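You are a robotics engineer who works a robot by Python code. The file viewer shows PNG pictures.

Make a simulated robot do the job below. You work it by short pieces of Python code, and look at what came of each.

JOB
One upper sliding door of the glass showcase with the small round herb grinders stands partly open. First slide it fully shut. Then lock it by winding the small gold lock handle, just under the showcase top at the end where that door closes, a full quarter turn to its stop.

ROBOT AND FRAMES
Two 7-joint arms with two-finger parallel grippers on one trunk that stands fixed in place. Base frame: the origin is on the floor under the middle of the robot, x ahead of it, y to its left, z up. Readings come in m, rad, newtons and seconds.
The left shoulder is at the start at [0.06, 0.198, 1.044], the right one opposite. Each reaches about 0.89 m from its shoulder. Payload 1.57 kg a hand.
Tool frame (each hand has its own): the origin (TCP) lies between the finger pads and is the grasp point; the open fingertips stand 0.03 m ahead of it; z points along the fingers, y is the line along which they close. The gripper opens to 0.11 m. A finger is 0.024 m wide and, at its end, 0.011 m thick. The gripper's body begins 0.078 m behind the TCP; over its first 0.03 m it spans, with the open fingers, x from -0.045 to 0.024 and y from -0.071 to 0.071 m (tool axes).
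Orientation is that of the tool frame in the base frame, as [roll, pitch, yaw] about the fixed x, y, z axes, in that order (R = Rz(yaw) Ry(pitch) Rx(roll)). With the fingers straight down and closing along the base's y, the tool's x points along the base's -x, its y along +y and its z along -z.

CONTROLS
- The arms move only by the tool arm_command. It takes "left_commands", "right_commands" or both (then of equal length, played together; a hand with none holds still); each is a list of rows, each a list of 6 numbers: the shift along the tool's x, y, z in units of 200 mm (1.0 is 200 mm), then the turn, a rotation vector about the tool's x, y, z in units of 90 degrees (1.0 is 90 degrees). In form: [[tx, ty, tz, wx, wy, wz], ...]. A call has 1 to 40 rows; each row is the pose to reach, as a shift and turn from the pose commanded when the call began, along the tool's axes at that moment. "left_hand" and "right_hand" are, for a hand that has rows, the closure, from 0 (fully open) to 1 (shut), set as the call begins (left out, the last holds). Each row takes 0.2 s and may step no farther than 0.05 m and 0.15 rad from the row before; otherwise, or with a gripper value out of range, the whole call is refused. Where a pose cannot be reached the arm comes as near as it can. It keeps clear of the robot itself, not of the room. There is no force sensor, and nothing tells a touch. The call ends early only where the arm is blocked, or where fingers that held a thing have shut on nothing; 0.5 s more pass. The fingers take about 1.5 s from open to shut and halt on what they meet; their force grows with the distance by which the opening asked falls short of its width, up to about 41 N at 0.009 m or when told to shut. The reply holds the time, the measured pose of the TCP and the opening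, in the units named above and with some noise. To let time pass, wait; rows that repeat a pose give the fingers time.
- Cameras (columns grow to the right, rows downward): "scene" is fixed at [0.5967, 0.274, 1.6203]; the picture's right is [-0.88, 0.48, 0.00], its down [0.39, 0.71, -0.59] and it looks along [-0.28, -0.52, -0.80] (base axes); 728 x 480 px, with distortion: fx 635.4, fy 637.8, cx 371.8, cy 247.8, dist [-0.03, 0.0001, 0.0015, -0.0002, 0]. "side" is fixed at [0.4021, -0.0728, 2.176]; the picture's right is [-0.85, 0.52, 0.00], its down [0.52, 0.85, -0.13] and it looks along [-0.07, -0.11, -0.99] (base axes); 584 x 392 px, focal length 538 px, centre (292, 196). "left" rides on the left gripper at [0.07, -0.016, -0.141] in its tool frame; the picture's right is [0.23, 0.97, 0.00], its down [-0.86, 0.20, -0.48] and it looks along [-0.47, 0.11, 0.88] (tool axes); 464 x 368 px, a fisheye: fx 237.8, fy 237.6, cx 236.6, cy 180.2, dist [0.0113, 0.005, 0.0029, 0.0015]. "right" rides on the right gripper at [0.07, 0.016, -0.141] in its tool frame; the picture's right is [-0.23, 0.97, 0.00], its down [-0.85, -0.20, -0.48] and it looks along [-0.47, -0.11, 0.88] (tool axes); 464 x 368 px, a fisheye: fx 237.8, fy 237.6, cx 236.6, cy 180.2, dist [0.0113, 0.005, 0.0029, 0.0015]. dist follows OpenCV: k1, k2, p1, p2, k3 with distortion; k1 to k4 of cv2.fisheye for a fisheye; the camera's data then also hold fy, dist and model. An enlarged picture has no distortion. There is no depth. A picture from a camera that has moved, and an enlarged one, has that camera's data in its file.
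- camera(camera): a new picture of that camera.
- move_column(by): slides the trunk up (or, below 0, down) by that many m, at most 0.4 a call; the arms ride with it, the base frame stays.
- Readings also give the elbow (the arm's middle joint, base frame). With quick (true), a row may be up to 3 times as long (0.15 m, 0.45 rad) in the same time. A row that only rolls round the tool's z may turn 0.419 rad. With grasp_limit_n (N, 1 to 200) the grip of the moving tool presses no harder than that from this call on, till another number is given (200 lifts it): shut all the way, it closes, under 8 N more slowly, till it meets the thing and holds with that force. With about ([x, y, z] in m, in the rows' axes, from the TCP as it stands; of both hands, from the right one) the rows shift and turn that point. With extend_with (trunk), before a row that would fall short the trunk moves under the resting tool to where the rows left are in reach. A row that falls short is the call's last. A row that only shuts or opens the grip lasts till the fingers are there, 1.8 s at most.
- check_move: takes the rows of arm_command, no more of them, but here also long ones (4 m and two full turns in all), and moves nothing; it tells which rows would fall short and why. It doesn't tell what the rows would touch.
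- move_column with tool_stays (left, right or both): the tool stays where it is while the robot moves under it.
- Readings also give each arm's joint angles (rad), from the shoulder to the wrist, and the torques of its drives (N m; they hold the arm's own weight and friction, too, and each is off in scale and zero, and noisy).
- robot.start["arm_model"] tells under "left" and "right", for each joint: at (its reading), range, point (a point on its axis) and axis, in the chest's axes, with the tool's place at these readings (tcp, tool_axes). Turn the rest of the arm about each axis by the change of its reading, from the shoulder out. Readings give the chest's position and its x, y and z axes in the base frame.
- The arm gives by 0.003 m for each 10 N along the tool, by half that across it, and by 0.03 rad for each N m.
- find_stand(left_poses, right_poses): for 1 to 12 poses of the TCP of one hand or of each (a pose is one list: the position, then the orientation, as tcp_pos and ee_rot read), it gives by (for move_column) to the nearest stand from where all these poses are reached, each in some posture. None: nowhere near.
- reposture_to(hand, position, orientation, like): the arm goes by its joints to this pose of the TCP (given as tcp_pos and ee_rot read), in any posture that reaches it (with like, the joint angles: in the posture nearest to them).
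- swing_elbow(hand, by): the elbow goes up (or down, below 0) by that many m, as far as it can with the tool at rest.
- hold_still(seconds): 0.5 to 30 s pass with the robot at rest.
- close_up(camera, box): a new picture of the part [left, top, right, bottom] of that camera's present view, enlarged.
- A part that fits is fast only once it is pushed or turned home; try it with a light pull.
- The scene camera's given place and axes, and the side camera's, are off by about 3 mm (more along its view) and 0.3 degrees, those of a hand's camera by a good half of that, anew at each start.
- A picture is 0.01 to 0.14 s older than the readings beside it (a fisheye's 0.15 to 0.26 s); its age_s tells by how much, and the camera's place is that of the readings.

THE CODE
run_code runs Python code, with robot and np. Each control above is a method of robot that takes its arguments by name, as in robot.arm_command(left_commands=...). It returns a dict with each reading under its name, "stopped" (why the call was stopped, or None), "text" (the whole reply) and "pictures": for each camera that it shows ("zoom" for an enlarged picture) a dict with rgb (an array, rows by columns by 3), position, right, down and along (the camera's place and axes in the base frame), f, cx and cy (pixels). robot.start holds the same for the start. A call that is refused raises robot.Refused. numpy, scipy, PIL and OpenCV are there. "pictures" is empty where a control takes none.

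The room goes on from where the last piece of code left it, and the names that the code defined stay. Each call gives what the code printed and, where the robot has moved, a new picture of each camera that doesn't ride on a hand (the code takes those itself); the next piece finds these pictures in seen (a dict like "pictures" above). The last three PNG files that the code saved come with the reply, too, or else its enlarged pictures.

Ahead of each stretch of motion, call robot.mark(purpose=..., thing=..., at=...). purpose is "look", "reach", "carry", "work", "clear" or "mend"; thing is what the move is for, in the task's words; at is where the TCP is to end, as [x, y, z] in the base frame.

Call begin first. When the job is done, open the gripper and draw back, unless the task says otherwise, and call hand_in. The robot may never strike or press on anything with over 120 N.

Request:
begin()

```text
The code runs in /workdir/runs/start0.
clock: 0.0
left_tcp_pos: [0.4621, 0.023, 1.0576]
left_ee_rot: [3.141, -0.002, 3.141]
left_grip_width: 0.11
left_joint angles: [-0.822, 0.401, -0.332, 1.564, -0.182, 1.372, 0.555]
left_joint torques: [-4.03, -11.81, 2.01, -8.21, -0.1, 0.18, -0.1]
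left_elbow: [0.1709, 0.1965, 1.3359]
right_tcp_pos: [0.3332, -0.3207, 1.0583]
right_ee_rot: [3.141, -0.002, -3.141]
right_grip_width: 0.1101
right_joint angles: [1.016, -0.452, 0.672, 2.058, -0.051, 1.314, -0.367]
right_joint torques: [-0.77, -4.01, 0.43, -9.54, -0.02, 0.04, 0.04]
right_elbow: [0.0239, -0.1978, 1.3534]
trunk travel left (down, up): [-0.492, 0.098]
chest position: [0.0014, -0.0004, 1.0437]
chest axes: [[1.0, 0.0004, -0.001], [-0.0004, 1.0, 0.0005], [0.001, -0.0005, 1.0]]
at 0 s; pictures: scene, side
```

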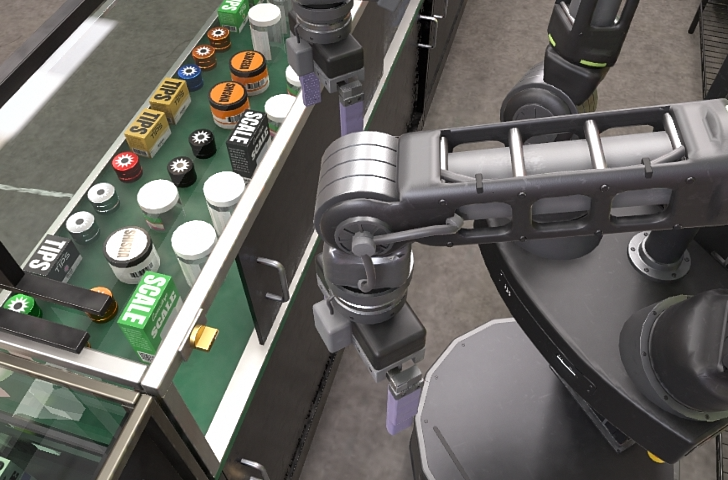

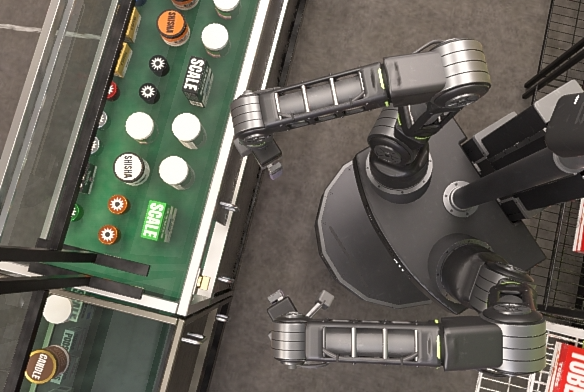

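```python
import json
print(robot.start.keys())
print(robot.start['arm_model'])
from PIL import Image
def save(p,name): Image.fromarray(np.asarray(p['rgb']).astype(np.uint8)).save(name)
r=robot.close_up(camera='scene',box=[130,220,340,400]); z1=r['pictures']['zoom']; print({k:v for k,v in z1.items() if k!='rgb'}, z1['rgb'].shape); save(z1,'z1.png')
r=robot.close_up(camera='side',box=[150,180,290,350]); z2=r['pictures']['zoom']; print({k:v for k,v in z2.items() if k!='rgb'}, z2['rgb'].shape); save(z2,'z2.png')
r=robot.camera(camera='left'); l=r['pictures']['left']; print({k:v for k,v in l.items() if k!='rgb'}); save(l,'l.png')
```

```text
dict_keys(['stopped', 'text', 'clock', 'left_tcp_pos', 'left_ee_rot', 'left_grip_width', 'left_joint angles', 'left_joint torques', 'left_elbow', 'right_tcp_pos', 'right_ee_rot', 'right_grip_width', 'right_joint angles', 'right_joint torques', 'right_elbow', 'trunk travel left (down, up)', 'chest position', 'chest axes', 'pictures', 'arm_model'])
{'left': {'at': [-0.82135, 0.40177, -0.33214, 1.56312, -0.18082, 1.37165, 0.55484], 'range': [[-2.25147, 2.25147], [-1.46608, 2.05949], [-2.56563, 2.56563], [0.03491, 2.56563], [-2.86234, 2.86234], [-1.41372, 1.41372], [-3.00197, 3.00197]], 'point': [[0.0591, 0.1439, -0.1503], [0.0589, 0.1989, 0.0002], [0.0835, 0.2033, 0.0892], [0.1707, 0.1948, 0.2894], [0.2694, 0.1414, 0.3032], [0.4593, 0.0238, 0.2584], [0.4594, 0.0237, 0.1884]], 'axis': [[-0.001, 0.3434, 0.9392], [0.7323, 0.6398, -0.2332], [-0.2654, -0.0472, -0.963], [0.4878, 0.855, -0.1763], [-0.8337, 0.5161, 0.1965], [0.5264, 0.8502, 0.0001], [-0.0012, 0.0007, 1.0]], 'slides': [False, False, False, False, False, False, False], 'tcp': [0.4596, 0.0236, 0.0154], 'tool_axes': [[-1.0, -0.0004, -0.0012], [-0.0004, 1.0, -0.0006], [0.0012, -0.0007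, -1.0]]}, 'right': {'at': [1.01526, -0.45221, 0.67248, 2.05862, -0.05061, 1.31441, -0.366], 'range': [[-2.25147, 2.25147], [-1.46608, 2.05949], [-2.56563, 2.56563], [0.03491, 2.56563], [-2.86234, 2.86234], [-1.41372, 1.41372], [-3.00197, 3.00197]], 'point': [[0.0591, -0.143, -0.1502], [0.0589, -0.1979, 0.0004], [0.0376, -0.1941, 0.0902], [0.0201, -0.1987, 0.3081], [0.1248, -0.2407, 0.3159], [0.3307, -0.3195, 0.2584], [0.3308, -0.3196, 0.1884]], 'axis': [[0.001, 0.3424, -0.9396], [0.8495, 0.4955, 0.1814], [-0.2315, 0.0408, 0.972], [0.369, 0.9281, 0.0489], [0.9036, -0.346, -0.2524], [0.3576, 0.9339, -0.0002], [0.001, -0.0005, -1.0]], 'slides': [False, False, False, False, False, False, False], 'tcp': [0.3309, -0.3197, 0.0154], 'tool_axes': [[-1.0, -0.0003, -0.001], [-0.0003, 1.0, -0.0005], [0.001, -0.0005, -1.0]]}}
{'position': array([0.5967, 0.274 , 1.6203]), 'right': array([-0.8775,  0.4795,  0.    ]), 'down': array([ 0.3859,  0.7061, -0.5937]), 'along': array([-0.2847, -0.521 , -0.8047]), 'f': 1688.4, 'cx': 729.1, 'cy': 74.2, 'age_s': 0.056} (479, 728, 3)
{'position': array([ 0.4021, -0.0728,  2.176 ]), 'right': array([-0.8544,  0.5196,  0.    ]), 'down': array([ 0.5151,  0.8471, -0.1308]), 'along': array([-0.068 , -0.1117, -0.9914]), 'f': 1241.7, 'cx': 458.0, 'cy': 36.9, 'age_s': 0.096} (392, 584, 3)
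{'position': array([0.3922, 0.0062, 1.2013]), 'right': array([-0.2279,  0.9737, -0.    ]), 'down': array([0.8552, 0.2001, 0.4781]), 'along': array([ 0.4656,  0.109 , -0.8782]), 'f': 237.8, 'cx': 236.6, 'cy': 180.2, 'fy': 237.6, 'dist': array([0.0113, 0.005 , 0.0029, 0.0015]), 'model': 'fisheye', 'age_s': 0.22}
at 0 s; pictures: z1.png, z2.png, l.png
```

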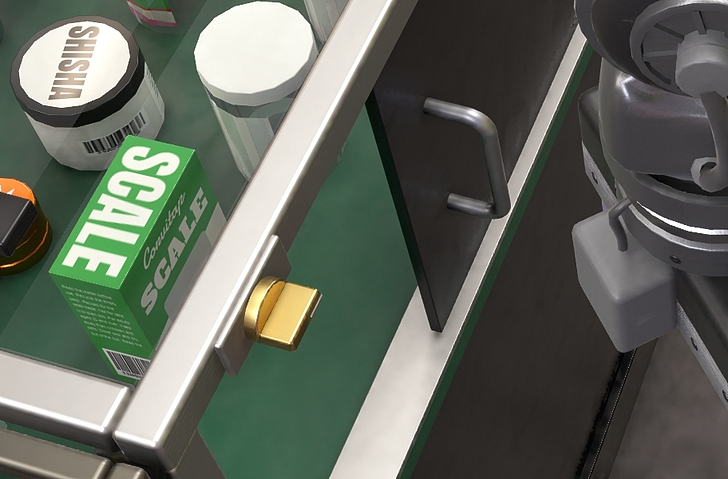

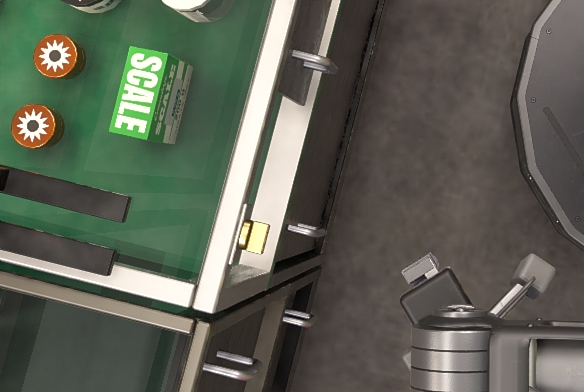

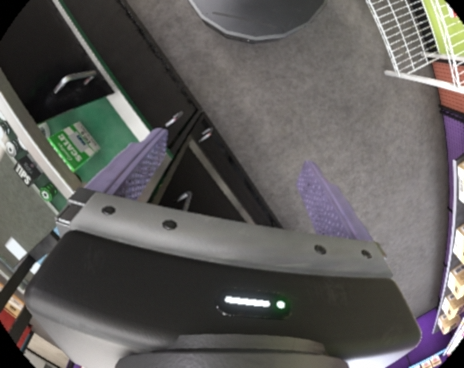

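```python
import cv2
def cu(cam,box,name=None):
    p=robot.close_up(camera=cam,box=box)['pictures']['zoom']
    if name: save(p,name)
    print(cam,box,{k:(np.round(v,4).tolist() if not isinstance(v,str) else v) for k,v in p.items() if k!='rgb'},p['rgb'].shape)
    return p
A=cu('scene',[150,300,270,380],'a.png')
B=cu('side',[165,250,255,310],'b.png')
r=robot.camera(camera='right'); rr=r['pictures']['right']; save(rr,'r.png')
```

```text
scene [150, 300, 270, 380] {'position': [0.5967, 0.274, 1.6203], 'right': [-0.8775, 0.4795, 0.0], 'down': [0.3859, 0.7061, -0.5937], 'along': [-0.2847, -0.521, -0.8047], 'f': 3800.4, 'cx': 1334.6, 'cy': -311.2, 'age_s': 0.056} (479, 728, 3)
side [165, 250, 255, 310] {'position': [0.4021, -0.0728, 2.176], 'right': [-0.8544, 0.5196, 0.0], 'down': [0.5151, 0.8471, -0.1308], 'along': [-0.068, -0.1117, -0.9914], 'f': 3494.3, 'cx': 824.1, 'cy': -349.1, 'age_s': 0.096} (392, 584, 3)
at 0 s; pictures: a.png, b.png, r.png
```

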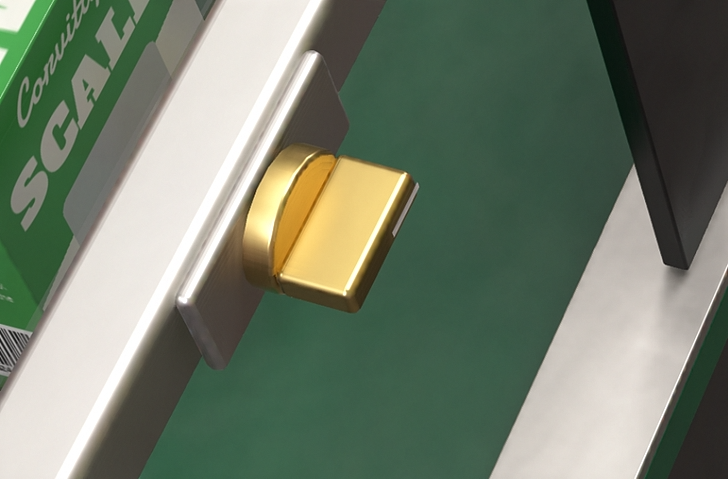

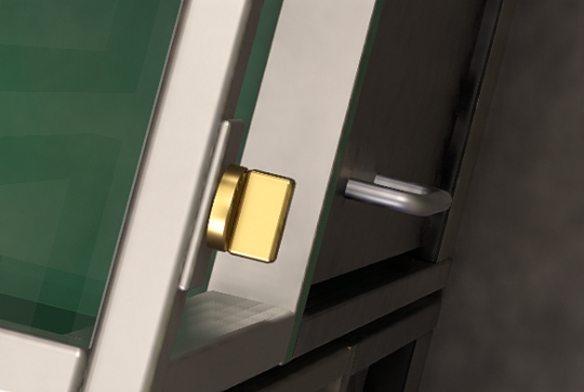

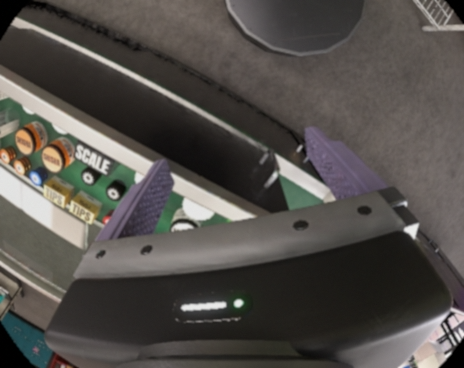

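```python
def ray(p,u,v):
    if p.get('model')=='fisheye':
        K=np.array([[p['f'],0,p['cx']],[0,p['fy'],p['cy']],[0,0,1.]])
        x,y=cv2.fisheye.undistortPoints(np.array([[[u,v]]],float),K,np.array(p['dist'],float))[0,0]
    elif p.get('dist') is not None:
        K=np.array([[p['f'],0,p['cx']],[0,p['fy'],p['cy']],[0,0,1.]])
        x,y=cv2.undistortPoints(np.array([[[u,v]]],float),K,np.array(p['dist'],float))[0,0]
    else:
        x=(u-p['cx'])/p['f']; y=(v-p['cy'])/p.get('fy',p['f'])
    d=np.array(p['along'])+x*np.array(p['right'])+y*np.array(p['down'])
    return np.array(p['position'],float), d/np.linalg.norm(d)
def tri(*obs):
    M=np.zeros((3,3));b=np.zeros(3);rs=[ray(*o) for o in obs]
    for o,d in rs:
        P=np.eye(3)-np.outer(d,d);M+=P;b+=P@o
    X=np.linalg.solve(M,b)
    return X,[float(np.linalg.norm(np.cross(X-o,d))) for o,d in rs]
def proj(p,X):
    X=np.atleast_2d(X).astype(float)-np.array(p['position'])
    c=np.stack([X@p['right'],X@p['down'],X@p['along']],1)
    if p.get('model')=='fisheye':
        K=np.array([[p['f'],0,p['cx']],[0,p['fy'],p['cy']],[0,0,1.]])
        return cv2.fisheye.projectPoints(c.reshape(-1,1,3),np.zeros(3),np.zeros(3),K,np.array(p['dist'],float))[0].reshape(-1,2)
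    if p.get('dist') is not None:
        K=np.array([[p['f'],0,p['cx']],[0,p['fy'],p['cy']],[0,0,1.]])
        return cv2.projectPoints(c.reshape(-1,1,3),np.zeros(3),np.zeros(3),K,np.array(p['dist'],float))[0].reshape(-1,2)
    return np.stack([p['cx']+p['f']*c[:,0]/c[:,2],p['cy']+p.get('fy',p['f'])*c[:,1]/c[:,2]],1)
def onz(p,u,v,z):
    o,d=ray(p,u,v); return o+d*(z-o[2])/d[2]
np.set_printoptions(precision=4,suppress=True)
print('wing top corners')
for a,b in [((409,172),(292,179)),((349,297),(272,262)),((340,157),(250,170)),((281,277),(230,252)),((316,52),(229,120)),((181,303),(184,290))]:
    print(tri((A,*a),(B,*b)))
C=cu('scene',[220,240,320,350],'c.png')
D=cu('side',[190,180,265,230],'d.png')
```

```text
wing top corners
(array([ 0.5767, -0.1507,  0.9363]), [0.003127088065643367, 0.003127088065643348])
(array([ 0.5972, -0.1294,  0.9365]), [0.003194739261914381, 0.0031947392619144357])
(array([ 0.5878, -0.161 ,  0.9359]), [0.003158826261653401, 0.0031588262616532095])
(array([ 0.6077, -0.1399,  0.9371]), [0.0030236837963234504, 0.0030236837963236647])
(array([ 0.5838, -0.1789,  0.9482]), [0.0032587712511120926, 0.0032587712511120553])
(array([ 0.6262, -0.1363,  0.9494]), [0.003401945473339832, 0.003401945473339665])
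scene [220, 240, 320, 350] {'position': [0.5967, 0.274, 1.6203], 'right': [-0.8775, 0.4795, 0.0], 'down': [0.3859, 0.7061, -0.5937], 'along': [-0.2847, -0.521, -0.8047], 'f': 2773.2, 'cx': 808.9, 'cy': 34.0, 'age_s': 0.056} (479, 728, 3)
side [190, 180, 265, 230] {'position': [0.4021, -0.0728, 2.176], 'right': [-0.8544, 0.5196, 0.0], 'down': [0.5151, 0.8471, -0.1308], 'along': [-0.068, -0.1117, -0.9914], 'f': 4193.2, 'cx': 794.2, 'cy': 125.9, 'age_s': 0.096} (392, 584, 3)
at 0 s; pictures: c.png, d.png
```

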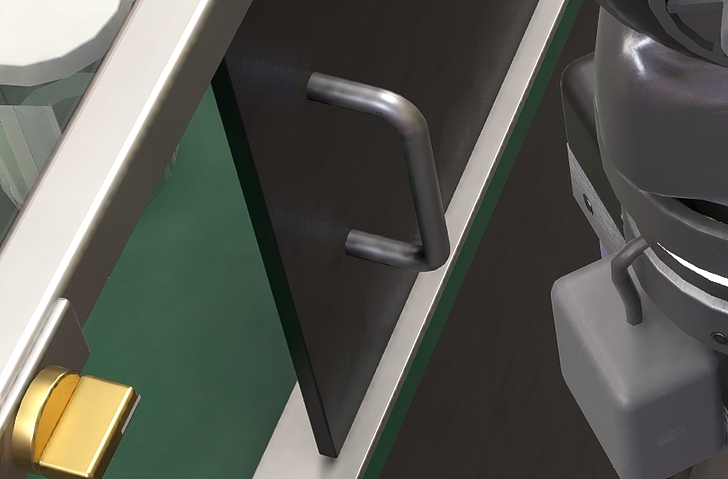

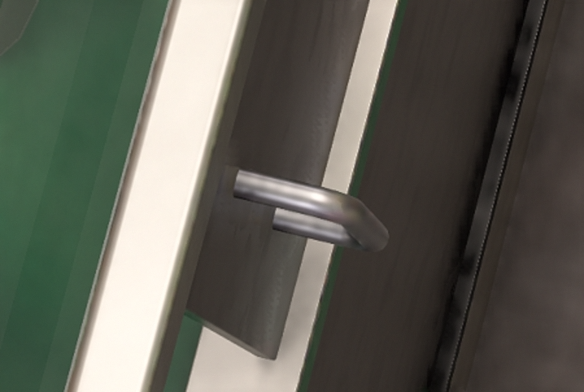

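```python
for n,a,b in [('top root',(312,86),(236,184)),('bot root',(350,243),(274,218)),('door corner',(337,457),(275,359)),('top bend',(408,114),(352,210)),('bot bend',(435,257),(375,238))]:
    print(n,tri((C,*a),(D,*b)))
L1=cu('left',[30,50,130,130],'l1.png')
R1=cu('right',[240,130,340,215],'r1.png')
L2=cu('left',[20,100,200,250],'l2.png')
```

```text
top root (array([ 0.4768, -0.304 ,  0.8244]), [0.0028741349287489527, 0.0028741349287489918])
bot root (array([ 0.477 , -0.3045,  0.7202]), [0.0029144673743829036, 0.0029144673743829305])
door corner (array([ 0.5085, -0.2741,  0.6262]), [0.0035055532947662715, 0.0035055532947661895])
top bend (array([ 0.4502, -0.2781,  0.8217]), [0.004246701046107808, 0.00424670104610788])
bot bend (array([ 0.4511, -0.2799,  0.725 ]), [0.003775887552972219, 0.0037758875529722846])
left [30, 50, 130, 130] {'position': [0.3922, 0.0062, 1.2013], 'right': [-0.2279, 0.9737, -0.0], 'down': [0.8552, 0.2001, 0.4781], 'along': [0.4656, 0.109, -0.8782], 'f': 547.8, 'cx': 730.8, 'cy': 525.2, 'age_s': 0.22} (464, 464, 3)
right [240, 130, 340, 215] {'position': [0.2633, -0.3042, 1.2005], 'right': [0.2254, 0.9743, 0.0001], 'down': [0.8558, -0.198, 0.4779], 'along': [0.4657, -0.1077, -0.8784], 'f': 1017.0, 'cx': -14.9, 'cy': 268.0, 'age_s': 0.208} (464, 464, 3)
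left [20, 100, 200, 250] {'position': [0.3922, 0.0062, 1.2013], 'right': [-0.2279, 0.9737, -0.0], 'down': [0.8552, 0.2001, 0.4781], 'along': [0.4656, 0.109, -0.8782], 'f': 397.0, 'cx': 525.3, 'cy': 245.5, 'age_s': 0.22} (464, 464, 3)
at 0 s; pictures: l1.png, r1.png, l2.png
```

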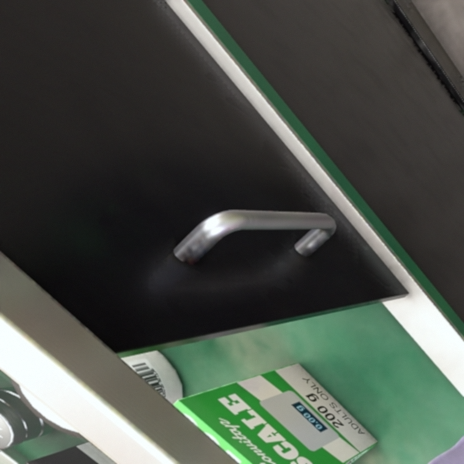

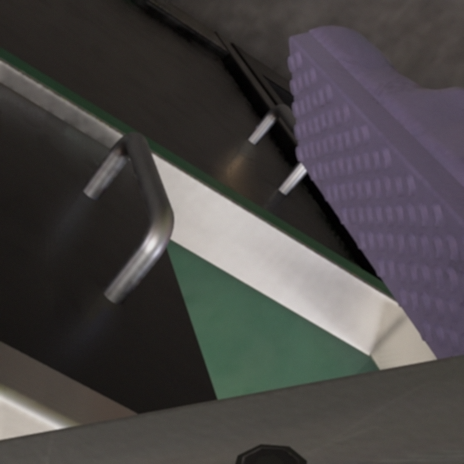

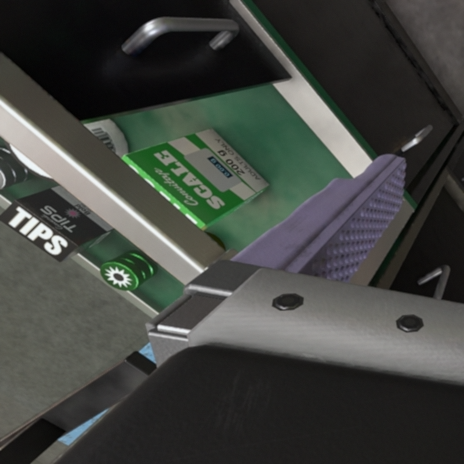

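```python
obs={
'top root':[(C,312,86),(D,236,184),(L1,181,257),(R1,111,298)],
'bot root':[(C,350,243),(D,274,218),(L1,301,250),(R1,89,194)],
'corner':[(C,337,457),(D,275,359),(L1,408,293)],
'top bend':[(C,408,114),(D,352,210),(L1,225,221),(R1,160,230)],
'bot bend':[(C,435,257),(D,375,238),(L1,328,222),(R1,134,142)]}
for n,o in obs.items():
    print(n,tri(*o), tri(o[0],o[1])[0], tri(*o[2:])[0] if len(o)>3 else '')
S=robot.start['pictures']['scene'];SD=robot.start['pictures']['side']
print({k:v for k,v in S.items() if k!='rgb'})
E=cu('scene',[120,340,330,479],'e.png')
F=cu('side',[150,0,330,200],'f.png')
G=cu('side',[160,270,250,350],'g.png')
```

```text
top root (array([ 0.4786, -0.3003,  0.8408]), [0.006324252081024544, 0.005361508586684637, 0.0054816311360362385, 0.0011238540515923334]) [ 0.4768 -0.304   0.8244] [ 0.4787 -0.3019  0.845 ]
bot root (array([ 0.4787, -0.3008,  0.7377]), [0.006002383676176211, 0.005306664237724531, 0.0054778935662904175, 0.0006816334123957869]) [ 0.477  -0.3045  0.7202] [ 0.4784 -0.3017  0.7439]
corner (array([ 0.5103, -0.2708,  0.6449]), [0.0056607183818537885, 0.0063264471850158375, 0.006359062971079259]) [ 0.5085 -0.2741  0.6262] 
top bend (array([ 0.4531, -0.2753,  0.837 ]), [0.005946937386849057, 0.0073836869137132825, 0.005096458502397285, 0.002332526446762273]) [ 0.4502 -0.2781  0.8217] [ 0.4546 -0.2775  0.8401]
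bot bend (array([ 0.4536, -0.2755,  0.7438]), [0.005991967034289775, 0.006576605534669092, 0.005256708167262171, 0.0009737259070522266]) [ 0.4511 -0.2799  0.725 ] [ 0.4537 -0.2762  0.7501]
{'position': array([0.5967, 0.274 , 1.6203]), 'right': array([-0.8775,  0.4795,  0.    ]), 'down': array([ 0.3859,  0.7061, -0.5937]), 'along': array([-0.2847, -0.521 , -0.8047]), 'f': 635.4, 'cx': 371.8, 'cy': 247.8, 'fy': 637.8, 'dist': array([-0.03  ,  0.0001,  0.0015, -0.0002,  0.    ]), 'model': 'radial', 'age_s': 0.056}
scene [120, 340, 330, 479] {'position': [0.5967, 0.274, 1.6203], 'right': [-0.8775, 0.4795, 0.0], 'down': [0.3859, 0.7061, -0.5937], 'along': [-0.2847, -0.521, -0.8047], 'f': 2173.9, 'cx': 869.4, 'cy': -314.3, 'age_s': 0.056} (479, 728, 3)
side [150, 0, 330, 200] {'position': [0.4021, -0.0728, 2.176], 'right': [-0.8544, 0.5196, 0.0], 'down': [0.5151, 0.8471, -0.1308], 'along': [-0.068, -0.1117, -0.9914], 'f': 1055.5, 'cx': 393.9, 'cy': 384.2, 'age_s': 0.096} (392, 584, 3)
side [160, 270, 250, 350] {'position': [0.4021, -0.0728, 2.176], 'right': [-0.8544, 0.5196, 0.0], 'down': [0.5151, 0.8471, -0.1308], 'along': [-0.068, -0.1117, -0.9914], 'f': 2638.7, 'cx': 718.3, 'cy': -362.6, 'age_s': 0.096} (392, 584, 3)
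at 0 s; pictures: e.png, f.png, g.png
```

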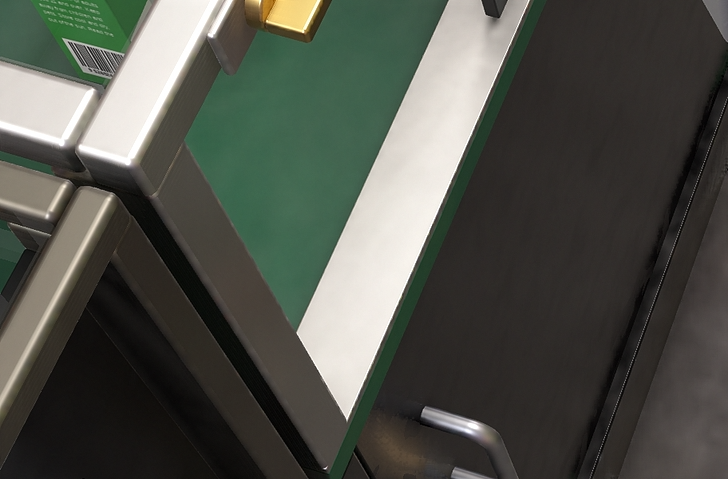

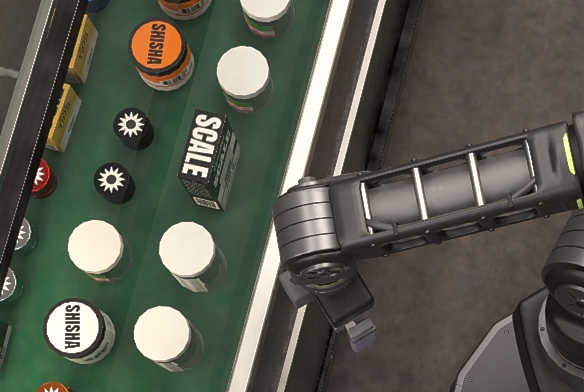

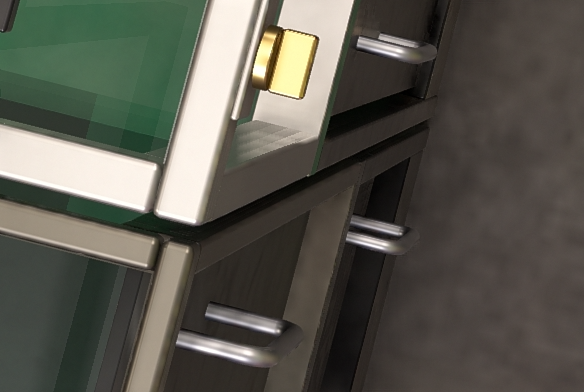

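```python
from scipy.spatial.transform import Rotation as Rot
from scipy.optimize import least_squares
def ang(p,a,b):
    P=onz(p,*a,0.96);Q=onz(p,*b,0.96);d=Q-P;return np.degrees(np.arctan2(d[1],d[0])),P,Q
# edge fit helper
def edgefit(p,a,b,w=5,sign=0,n=40):
    g=cv2.cvtColor(np.asarray(p['rgb']).astype(np.uint8),cv2.COLOR_RGB2GRAY).astype(np.float32)
    from scipy.ndimage import map_coordinates,gaussian_filter
    g=gaussian_filter(g,0.8)
    a=np.array(a,float);b=np.array(b,float);t=(b-a)/np.linalg.norm(b-a);nn=np.array([-t[1],t[0]])
    pts=[]
    ks=np.arange(-w,w+.01,.1)
    for f in np.linspace(0,1,n):
        c=a+f*(b-a);P=c+ks[:,None]*nn
        v=map_coordinates(g,[P[:,1],P[:,0]],order=3,mode='nearest');d=np.gradient(v)
        d=np.abs(d) if sign==0 else d*sign
        pts.append(P[np.argmax(d)])
    pts=np.array(pts,np.float32)
    vx,vy,x0,y0=cv2.fitLine(pts,cv2.DIST_HUBER,0.5,0.01,0.01).ravel()
    v=np.array([vx,vy]);c=np.array([x0,y0])
    res=(pts-c)@np.array([-vy,vx])
    return c+v*((a-c)@v),c+v*((b-c)@v),float(np.median(np.abs(res)))
for p,a,b in [(F,(331,3),(229,388)),(z2,(272,3),(197,280)),(z1,(347,3),(137,385)),(E,(447,3),(299,328)),(E,(526,3),(349,415))]:
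    a2,b2,rs=edgefit(p,a,b);print(a2,b2,rs,ang(p,a2,b2))
H=cu('scene',[370,360,440,445],'h.png')
I=cu('scene',[285,60,375,140],'i.png')
J=cu('side',[245,140,305,190],'j.png')
```

```text
[331.5491   3.146 ] [229.2427 388.0645] 0.07877811789512634 (np.float64(45.026416991824924), array([ 0.14, -0.65,  0.96]), array([ 0.4844, -0.3053,  0.96  ]))
[274.4106   3.6497] [199.7354 280.7372] 0.05687699466943741 (np.float64(44.827742344525376), array([ 0.4569, -0.3328,  0.96  ]), array([ 0.6542, -0.1367,  0.96  ]))
[347.149    3.0809] [139.2808 386.2373] 0.3132822811603546 (np.float64(45.24160750200129), array([ 0.5099, -0.2843,  0.96  ]), array([ 0.664 , -0.1289,  0.96  ]))
[446.7986   2.9077] [297.9788 327.5318] 0.04623871296644211 (np.float64(45.00299445586378), array([ 0.5539, -0.1047,  0.96  ]), array([ 0.6371, -0.0215,  0.96  ]))
[527.6288   3.7071] [349.0616 415.0268] 0.050484977662563324 (np.float64(44.97628537403158), array([ 0.5298, -0.0912,  0.96  ]), array([0.6327, 0.0116, 0.96  ]))
scene [370, 360, 440, 445] {'position': [0.5967, 0.274, 1.6203], 'right': [-0.8775, 0.4795, 0.0], 'down': [0.3859, 0.7061, -0.5937], 'along': [-0.2847, -0.521, -0.8047], 'f': 3578.8, 'cx': 176.2, 'cy': -629.5, 'age_s': 0.056} (479, 728, 3)
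scene [285, 60, 375, 140] {'position': [0.5967, 0.274, 1.6203], 'right': [-0.8775, 0.4795, 0.0], 'down': [0.3859, 0.7061, -0.5937], 'along': [-0.2847, -0.521, -0.8047], 'f': 3784.5, 'cx': 613.9, 'cy': 1119.4, 'age_s': 0.056} (479, 728, 3)
side [245, 140, 305, 190] {'position': [0.4021, -0.0728, 2.176], 'right': [-0.8544, 0.5196, 0.0], 'down': [0.5151, 0.8471, -0.1308], 'along': [-0.068, -0.1117, -0.9914], 'f': 4221.9, 'cx': 425.3, 'cy': 439.0, 'age_s': 0.096} (392, 584, 3)
at 0 s; pictures: h.png, i.png, j.png
```

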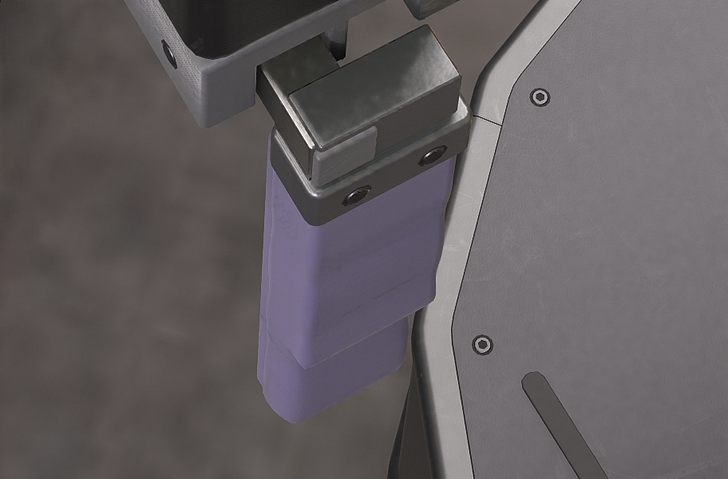

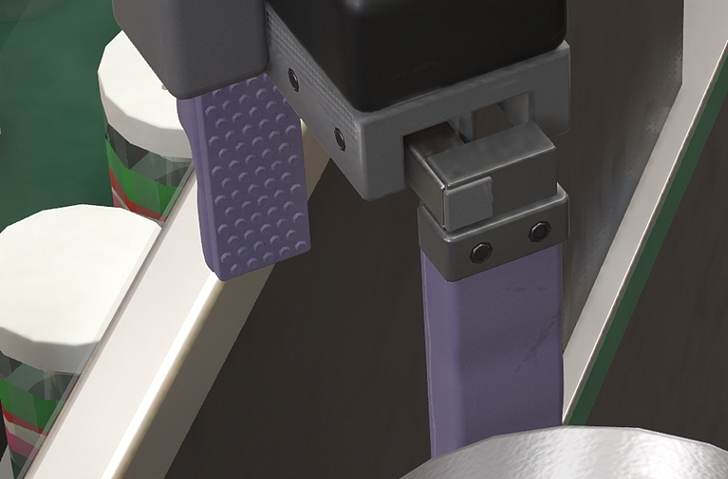

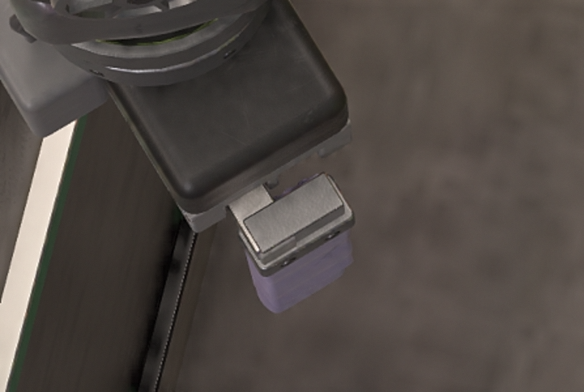

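```python
sv=np.array([1,1,0])/2**.5; nv=np.array([-1,1,0])/2**.5; zv=np.array([0,0,1.])
def W(s,n,z): return s*sv+n*nv+z*zv
def SN(X): return np.array([X@sv,X@nv,X[2]])
def adj(p,x):
    q=dict(p);R=Rot.from_rotvec(x[3:6]).as_matrix()
    q['position']=np.array(p['position'])+x[:3]
    for k in('right','down','along'): q[k]=R@np.array(p[k])
    return q
OB={
'top root':[('scene',C,312,86),('side',D,236,184),('left',L1,181,257),('right',R1,111,298)],
'bot root':[('scene',C,350,243),('side',D,274,218),('left',L1,301,250),('right',R1,89,194)],
'corner':[('scene',C,337,457),('side',D,275,359),('left',L1,408,293)],
'top bend':[('scene',C,408,114),('side',D,352,210),('left',L1,225,221),('right',R1,160,230)],
'bot bend':[('scene',C,435,257),('side',D,375,238),('left',L1,328,222),('right',R1,134,142)],
'w1':[('scene',A,409,172),('side',B,292,179)],'w2':[('scene',A,349,297),('side',B,272,262)],
'w3':[('scene',A,340,157),('side',B,250,170)],'w4':[('scene',A,281,277),('side',B,230,252)],
'p1':[('scene',A,316,52),('side',B,229,120)],'p2':[('scene',A,181,303),('side',B,184,290)],
'low root':[('scene',E,423,415),('side',B,347,188),('right',R1,282,191)],
'postfoot':[('scene',E,347,421),('side',G,318,138)],
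}
cams=['scene','side','left','right'];names=list(OB)
def res(x):
    r=[]
    for i,c in enumerate(cams):
        k=1 if i<2 else .6
        r+=list(x[6*i:6*i+3]/(.003*k))+list(x[6*i+3:6*i+6]/np.radians(.3*k))
    for j,nm in enumerate(names):
        X=x[24+3*j:27+3*j]
        for c,p,u,v in OB[nm]:
            i=cams.index(c);o,d=ray(adj(p,x[6*i:6*i+6]),u,v)
            r+=list(np.cross(X-o,d)/(.002 if 'bend' in nm else .0007))
    return np.array(r)
x0=np.concatenate([np.zeros(24)]+[tri(*[o[1:] for o in OB[n]])[0] for n in names])
so=least_squares(res,x0);print(so.cost)
cov=np.linalg.inv(so.jac.T@so.jac)
for i,c in enumerate(cams):print(c,so.x[6*i:6*i+3],np.degrees(so.x[6*i+3:6*i+6]))
for j,n in enumerate(names):print(n,SN(so.x[24+3*j:27+3*j]),np.sqrt(np.diag(cov))[24+3*j:27+3*j])
ADJ={c:so.x[6*i:6*i+6] for i,c in enumerate(cams)}

AM=robot.start['arm_model']
def fk(q,hand='left',chest=None):
    m=AM[hand];R=np.eye(3);t=np.zeros(3);pts=[]
    if chest is None: chest=np.array(robot.start['chest position'])
    for i in range(7):
        a=np.array(m['axis'][i]);a/=np.linalg.norm(a);p=np.array(m['point'][i])
        pts.append(R@p+t+chest)
        Ri=Rot.from_rotvec(a*(q[i]-m['at'][i])).as_matrix()
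        t=R@(p-Ri@p)+t;R=R@Ri
    return R@np.array(m['tcp'])+t+chest,R@np.array(m['tool_axes']).T,np.array(pts)
def ik(P,R,q0,hand='left',chest=None):
    lo,hi=np.array(AM[hand]['range']).T
    def f(q):
        p,r,_=fk(q,hand,chest)
        return np.concatenate([(p-P)*100,Rot.from_matrix(r@R.T).as_rotvec()*30,(q-q0)*.1])
    s=least_squares(f,np.clip(q0,lo+1e-3,hi-1e-3),bounds=(lo,hi));return s.x,np.linalg.norm(s.fun[:6])
def Rt(roll,tilt=0,yaw=0):
    # roll 0: camera (tool x) below; tilt: fingers pitched down
    z=-nv*np.cos(tilt)-zv*np.sin(tilt); y=sv; x=np.cross(y,z)
    return Rot.from_rotvec(zv*yaw).as_matrix()@np.stack([x,y,z],1)@Rot.from_rotvec([0,0,roll]).as_matrix()
print(Rt(0))
q0=np.array(robot.start['left_joint angles'])
for tl in (0,.3,.5):
    q=q0
    for nm,P,R in [('h',W(.125,-.508,.79),Rt(0,tl)),('shut',W(.30,-.508,.79),Rt(0,tl)),('pre',W(.316,-.45,.945),Rt(0)),('lock',W(.316,-.497,.945),Rt(0))]:
        q,e=ik(P,R,q);print(tl,nm,q,round(e,3),fk(q)[2][3])
```

```text
5.652275274662813
scene [-0.0014 -0.0018  0.001 ] [-0.3644  0.204   0.0673]
side [ 0.0014 -0.0015  0.0012] [ 0.0182 -0.1675  0.0719]
left [-0.0008  0.0004 -0.0009] [ 0.0431  0.0905 -0.0242]
right [0.0008 0.0008 0.0001] [-0.066  -0.1384 -0.0558]
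top root [ 0.1256 -0.551   0.8455] [0.002  0.002  0.0034]
bot root [ 0.1255 -0.5511  0.7444] [0.0021 0.0021 0.0043]
corner [ 0.1695 -0.5513  0.6557] [0.0022 0.0023 0.0052]
top bend [ 0.1254 -0.5153  0.8423] [0.0021 0.0023 0.0042]
bot bend [ 0.1257 -0.5156  0.7509] [0.0022 0.0024 0.0051]
w1 [ 0.3019 -0.5136  0.9533] [0.002  0.0019 0.0038]
w2 [ 0.3309 -0.513   0.9534] [0.002  0.0019 0.0039]
w3 [ 0.3024 -0.5286  0.9528] [0.002  0.002  0.0038]
w4 [ 0.331  -0.5278  0.9538] [0.002  0.002  0.0039]
p1 [ 0.2871 -0.5383  0.9646] [0.002  0.002  0.0037]
p2 [ 0.3463 -0.5382  0.9655] [0.0021 0.002  0.0039]
low root [ 0.325  -0.5509  0.5091] [0.0027 0.0022 0.006 ]
postfoot [ 0.374  -0.5413  0.6514] [0.0026 0.0022 0.006 ]
[[ 0.      0.7071  0.7071]
 [ 0.      0.7071 -0.7071]
 [-1.      0.      0.    ]]
0 h [-1.2574  1.5803 -0.4059  1.844   0.3483 -1.4137  0.2406] 0.002 [ 0.1687 -0.0846  1.1091]
0 shut [-1.298   1.9765 -0.9708  1.7947  0.3832 -1.4137  0.9104] 0.002 [ 0.1631 -0.0908  1.0004]
0 pre [-1.6235  2.0595 -1.297   2.2385  0.2828 -1.4137  1.4594] 0.928 [ 0.081  -0.1065  0.9923]
0 lock [-1.5383  2.0595 -1.3621  2.0787  0.2558 -1.3532  1.4468] 0.0 [ 0.1044 -0.1043  0.9936]
0.3 h [-1.232   1.3425 -0.3868  1.9563  0.2059 -1.0407  0.1803] 0.002 [ 0.1752 -0.0569  1.1769]
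0.3 shut [-0.9184  1.3297 -0.6146  1.9064 -0.2526 -1.1315  0.3834] 0.0 [ 0.2626 -0.0027  1.1654]
0.3 pre [-0.8691  0.9339 -0.6111  2.2366 -0.3619 -1.4137  0.2337] 0.001 [0.2471 0.0756 1.2587]
0.3 lock [-0.8657  0.9918 -0.5767  2.0785 -0.3245 -1.3081  0.2611] 0.0 [0.2529 0.0634 1.2459]
0.5 h [-1.254   1.2317 -0.4177  1.9554  0.1288 -0.7325  0.2055] 0.002 [ 0.168  -0.0417  1.2078]
0.5 shut [-0.8714  1.1688 -0.5429  1.9055 -0.4046 -0.8095  0.3684] 0.001 [0.2647 0.029  1.2041]
0.5 pre [-0.8589  0.9283 -0.6011  2.2366 -0.3658 -1.4105  0.2249] 0.0 [0.2483 0.0782 1.2592]
0.5 lock [-0.8562  0.9867 -0.5667  2.0785 -0.3281 -1.3053  0.2524] 0.0 [0.2541 0.0658 1.2463]
at 0 s; pictures: none, as the robot has not moved
```

```python
K1=cu('scene',[145,290,225,370],'k1.png')
K2=cu('side',[170,255,230,310],'k2.png')
K3=cu('scene',[250,0,480,150],'k3.png')
```

```text
scene [145, 290, 225, 370] {'position': [0.5967, 0.274, 1.6203], 'right': [-0.8775, 0.4795, 0.0], 'down': [0.3859, 0.7061, -0.5937], 'along': [-0.2847, -0.521, -0.8047], 'f': 3800.4, 'cx': 1484.6, 'cy': -251.4, 'age_s': 0.056} (479, 728, 3)
side [170, 255, 230, 310] {'position': [0.4021, -0.0728, 2.176], 'right': [-0.8544, 0.5196, 0.0], 'down': [0.5151, 0.8471, -0.1308], 'along': [-0.068, -0.1117, -0.9914], 'f': 3838.1, 'cx': 947.7, 'cy': -420.5, 'age_s': 0.096} (392, 584, 3)
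scene [250, 0, 480, 150] {'position': [0.5967, 0.274, 1.6203], 'right': [-0.8775, 0.4795, 0.0], 'down': [0.3859, 0.7061, -0.5937], 'along': [-0.2847, -0.521, -0.8047], 'f': 1997.5, 'cx': 385.3, 'cy': 783.6, 'age_s': 0.056} (479, 728, 3)
at 0 s; pictures: k1.png, k2.png, k3.png
```

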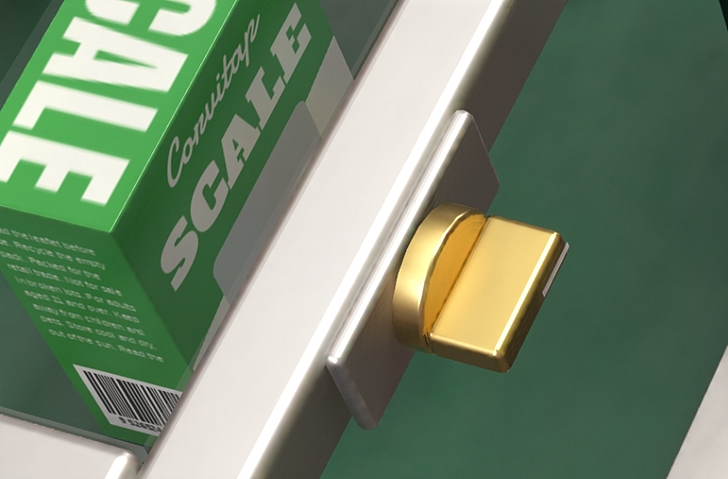

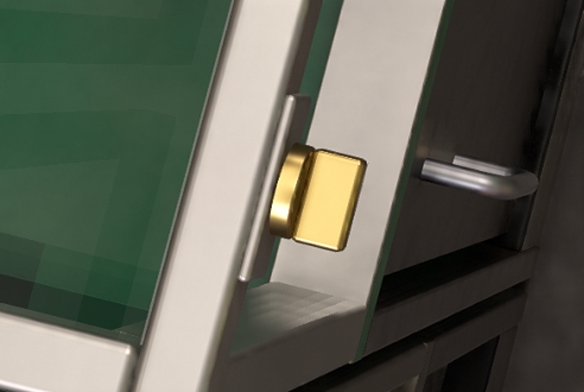

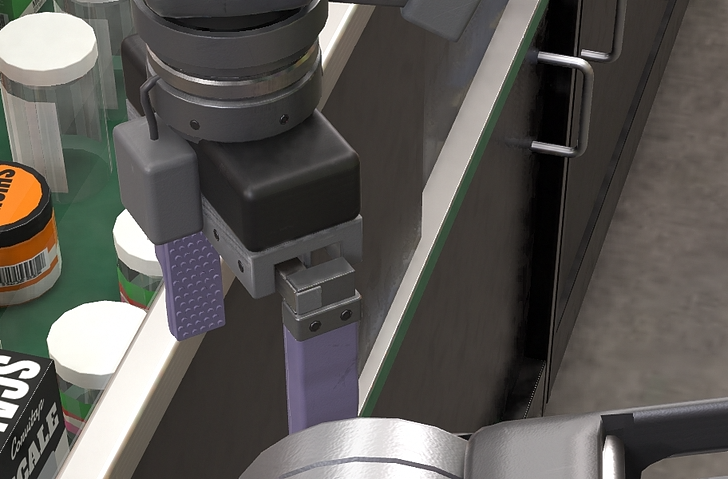

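```python
from scipy.spatial.transform import Slerp
st=robot.start
cP=np.array(st['left_tcp_pos'],float); cR=Rot.from_euler('xyz',st['left_ee_rot']).as_matrix()
def rows(poses):
    return [list(map(float,np.concatenate([cR.T@(P-cP)/.2,Rot.from_matrix(cR.T@R).as_rotvec()/(np.pi/2)]))) for P,R in poses]
LOG=[]
def show(r):
    P=np.array(r['left_tcp_pos']);R=Rot.from_euler('xyz',r['left_ee_rot']).as_matrix()
    print('t',r['clock'],'stop',r['stopped'],'snz',SN(P),'err mm',(SN(P)-SN(cP))*1e3,'roterr deg',np.degrees(Rot.from_matrix(cR.T@R).as_rotvec()).round(2),'grip',r['left_grip_width'])
    print('  q',r['left_joint angles'],'tau',r['left_joint torques'],'elbow',r['left_elbow'],'chest',r['chest position'])
def go(poses,**k):
    global cP,cR,last
    r=robot.arm_command(left_commands=rows(poses),**k)
    cP,cR=np.array(poses[-1][0]),np.array(poses[-1][1]);last=r;LOG.append(r);show(r)
    if r['stopped']: print(r['text'])
    return r
def ease(N):
    t=np.arange(1,N+1)/N; return .35*t+.65*(3*t*t-2*t**3)
def bez(pts,u):
    pts=[np.array(p) for p in pts]
    while len(pts)>1: pts=[a*(1-u)+b*u for a,b in zip(pts,pts[1:])]
    return pts[0]
def curve(ctrl,R1,N):
    sl=Slerp([0,1],Rot.from_matrix([cR,R1]))
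    return [(bez([cP]+list(ctrl),u),sl(min(u,1)).as_matrix()) for u in ease(N)]
def steps(ps):
    ps=[(cP,cR)]+ps
    return max(np.linalg.norm(a[0]-b[0]) for a,b in zip(ps,ps[1:])),max(Rot.from_matrix(a[1].T@b[1]).magnitude() for a,b in zip(ps,ps[1:]))
Rh=Rt(0,.35)
Ph=W(.1255,-.5075,.798)
Ppre=Ph-Rh[:,2]*.055
path=curve([W(.25,-.35,.97),Ppre-Rh[:,2]*.06],Rh,1)
path=curve([W(.25,-.36,.96),Ppre-Rh[:,2]*.05,Ppre],Rh,14)
print(steps(path))
q=q0
for P,R in path:
    q,e=ik(P,R,q);print(SN(P),SN(P+R@[.07,-.016,-.141]),q,round(e,3))
print(robot.check_move(left_commands=rows(path+[(Ph,Rh),(Ph+sv*.1,Rh),(Ph+sv*.205,Rh),(Ppre+sv*.205,Rh),(W(.3165,-.45,.949),Rt(np.pi/2)),(W(.3165,-.497,.949),Rt(np.pi/2)),(W(.3165,-.497,.949),Rt(np.pi*.75)),(W(.3165,-.497,.949),Rt(np.pi*1.01))]))['text'])
```

```text
(np.float64(0.04018519900823638), 0.1342447408822143)
[ 0.3333 -0.3156  1.0474] [ 0.2713 -0.2706  1.1859] [-0.8374  0.3885 -0.3236  1.6229 -0.193   1.2923  0.5641] 0.0
[ 0.3184 -0.3232  1.0319] [ 0.2549 -0.2679  1.1658] [-0.8654  0.3646 -0.3117  1.7151 -0.2172  1.1717  0.5863] 0.0
[ 0.299  -0.333   1.0117] [ 0.2341 -0.2649  1.1389] [-0.9008  0.3451 -0.2988  1.8252 -0.2546  1.0161  0.6216] 0.0
[ 0.2761 -0.3444  0.9878] [ 0.2106 -0.2619  1.1059] [-0.9458  0.34   -0.2911  1.9425 -0.3123  0.8311  0.6781] 0.0
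[ 0.2508 -0.357   0.9614] [ 0.186  -0.2595  1.0678] [-1.0126  0.3602 -0.3049  2.0556 -0.4038  0.6231  0.7719] 0.0
[ 0.2246 -0.3704  0.9339] [ 0.162  -0.2584  1.0265] [-1.1448  0.4217 -0.3911  2.1535 -0.537   0.3942  0.9223] 0.0
[ 0.1994 -0.3841  0.9071] [ 0.1406 -0.259   0.984 ] [-1.4164  0.5708 -0.6309  2.2271 -0.577   0.1202  1.0377] 0.001
[ 0.1766 -0.3978  0.8823] [ 0.1231 -0.2616  0.9425] [-1.6247  0.7897 -0.7942  2.2713 -0.4476 -0.1557  1.0337] 0.001
[ 0.1576 -0.411   0.8611] [ 0.1106 -0.2662  0.9042] [-1.7302  0.9971 -0.8376  2.2867 -0.2914 -0.3811  1.0069] 0.0
[ 0.1432 -0.4233  0.8441] [ 0.1035 -0.2725  0.8708] [-1.7879  1.1723 -0.8344  2.2792 -0.1452 -0.5583  0.9768] 0.0
[ 0.1336 -0.4343  0.8317] [ 0.1012 -0.2799  0.8434] [-1.8184  1.3128 -0.8188  2.2577 -0.0215 -0.6967  0.9458] 0.0
[ 0.1282 -0.4437  0.8236] [ 0.1026 -0.2875  0.8226] [-1.8309  1.4202 -0.8045  2.2309  0.0736 -0.8044  0.9167] 0.0
[ 0.1259 -0.451   0.819 ] [ 0.106  -0.2944  0.8081] [-1.8324  1.4971 -0.7961  2.2057  0.1395 -0.8849  0.8932] 0.0
[ 0.1255 -0.4558  0.8169] [ 0.1095 -0.2994  0.7995] [-1.8293  1.5453 -0.7927  2.1873  0.1788 -0.9377  0.8777] 0.0
every row is in reach
at 0 s; pictures: scene, side
```

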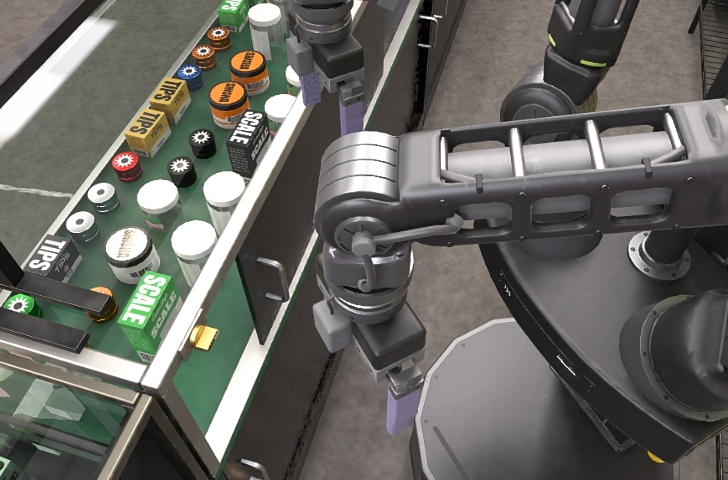

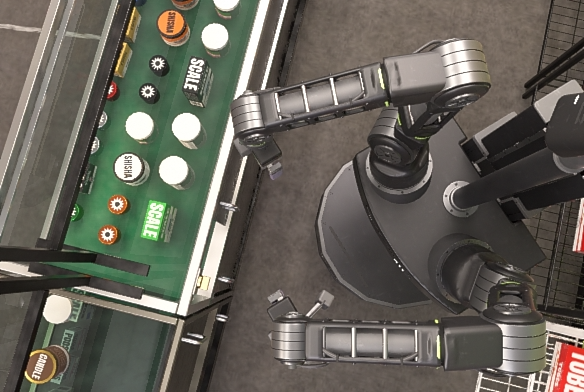

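```python
robot.mark(purpose='reach',thing='handle of the upper sliding door',at=Ph.tolist())
r=go(path,left_hand=0.6)
l=robot.camera(camera='left')['pictures']['left'];save(l,'l.png')
print(proj(l,[W(.1255,-.551,.8455),W(.1255,-.551,.7444),W(.3165,-.513,.949),W(.373,-.541,.8)]))
L3=cu('left',[170,100,310,260],'l3.png')
```

```text
t 3.9 stop None snz [ 0.1245 -0.4566  0.8187] err mm [-1.0492 -0.8151  1.8406] roterr deg [-0.2   0.05  0.02] grip 0.0436
  q [-1.625, 1.356, -0.648, 2.192, 0.202, -0.983, 0.565] tau [-2.01, -15.5, -4.84, -3.73, 0.41, -0.89, -0.04] elbow [0.0664, -0.0753, 1.1854] chest [-0.0004, -0.0013, 1.0427]
[[226.1038 187.0141]
 [246.0857  95.1562]
 [358.5409 298.4067]
 [412.3799 190.3022]]
left [170, 100, 310, 260] {'position': [0.2876, -0.1355, 0.8014], 'right': [0.6343, 0.7436, -0.2116], 'down': [0.0307, 0.2491, 0.9679], 'along': [0.7724, -0.6205, 0.1352], 'f': 642.5, 'cx': 221.3, 'cy': 232.3, 'age_s': 0.208} (464, 464, 3)
at 4 s; pictures: scene, side, l.png, l3.png
```

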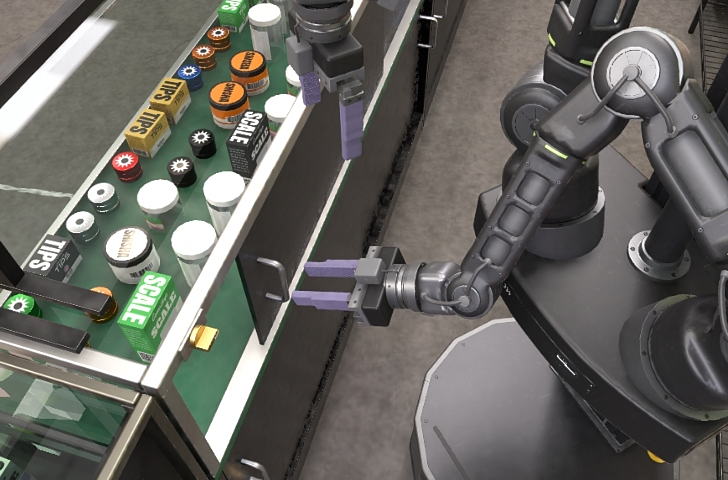

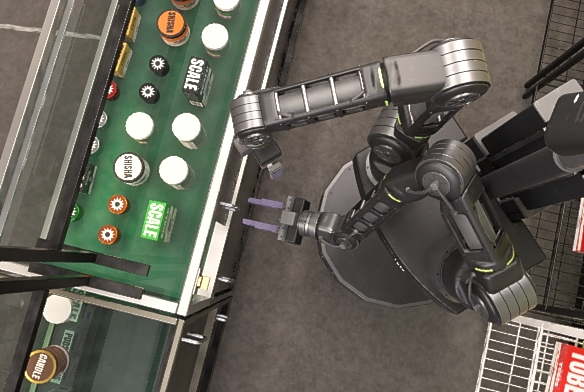

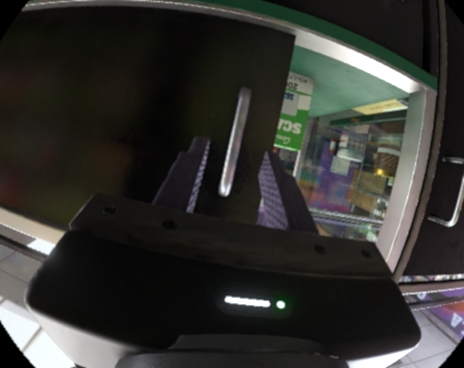

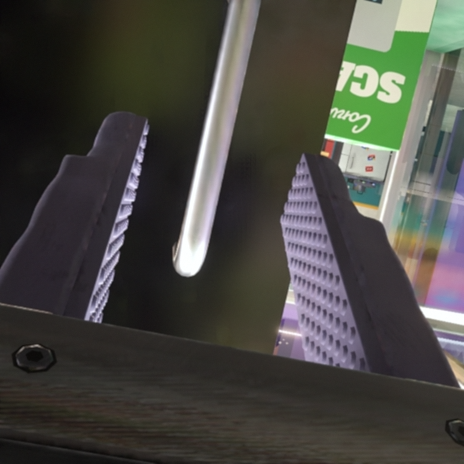

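```python
L4=cu('left',[275,15,445,130],'l4.png')
L5=cu('left',[380,65,450,135],'l5.png')
D2=cu('side',[205,185,295,245],'d2.png')
def onn(p,u,v,n):
    o,d=ray(p,u,v); return SN(o+d*(n-o@nv)/(d@nv))
print(onn(L3,216,140,-.5155),onn(adj(L3,ADJ['left']),216,140,-.5155))
print(onn(L3,342,60,-.551),onn(adj(L3,ADJ['left']),342,60,-.551))
P=np.array(last['left_tcp_pos'])
print(proj(adj(D2,ADJ['side']),[P+cR@[-.012,y,.03] for y in(-.0218,.0218)]))
print(proj(L3,[P+cR@[.012,y,.03] for y in(-.0218,.0218)]))
```

```text
left [275, 15, 445, 130] {'position': [0.2876, -0.1355, 0.8014], 'right': [0.6343, 0.7436, -0.2116], 'down': [0.0307, 0.2491, 0.9679], 'along': [0.7724, -0.6205, 0.1352], 'f': 349.0, 'cx': -57.9, 'cy': 476.4, 'age_s': 0.208} (464, 464, 3)
left [380, 65, 450, 135] {'position': [0.2876, -0.1355, 0.8014], 'right': [0.6343, 0.7436, -0.2116], 'down': [0.0307, 0.2491, 0.9679], 'along': [0.7724, -0.6205, 0.1352], 'f': 688.0, 'cx': -477.5, 'cy': 561.3, 'age_s': 0.208} (464, 464, 3)
side [205, 185, 295, 245] {'position': [0.4021, -0.0728, 2.176], 'right': [-0.8544, 0.5196, 0.0], 'down': [0.5151, 0.8471, -0.1308], 'along': [-0.068, -0.1117, -0.9914], 'f': 3494.3, 'cx': 564.5, 'cy': 72.7, 'age_s': 0.083} (392, 584, 3)
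[ 0.1228 -0.5155  0.8009] [ 0.1224 -0.5155  0.7997]
[ 0.1666 -0.551   0.7606] [ 0.1664 -0.551   0.7591]
[[276.6416 108.9573]
 [248.8729 216.8538]]
[[156.5673 112.5229]
 [307.879  145.9866]]
at 4 s; pictures: l4.png, l5.png, d2.png
```

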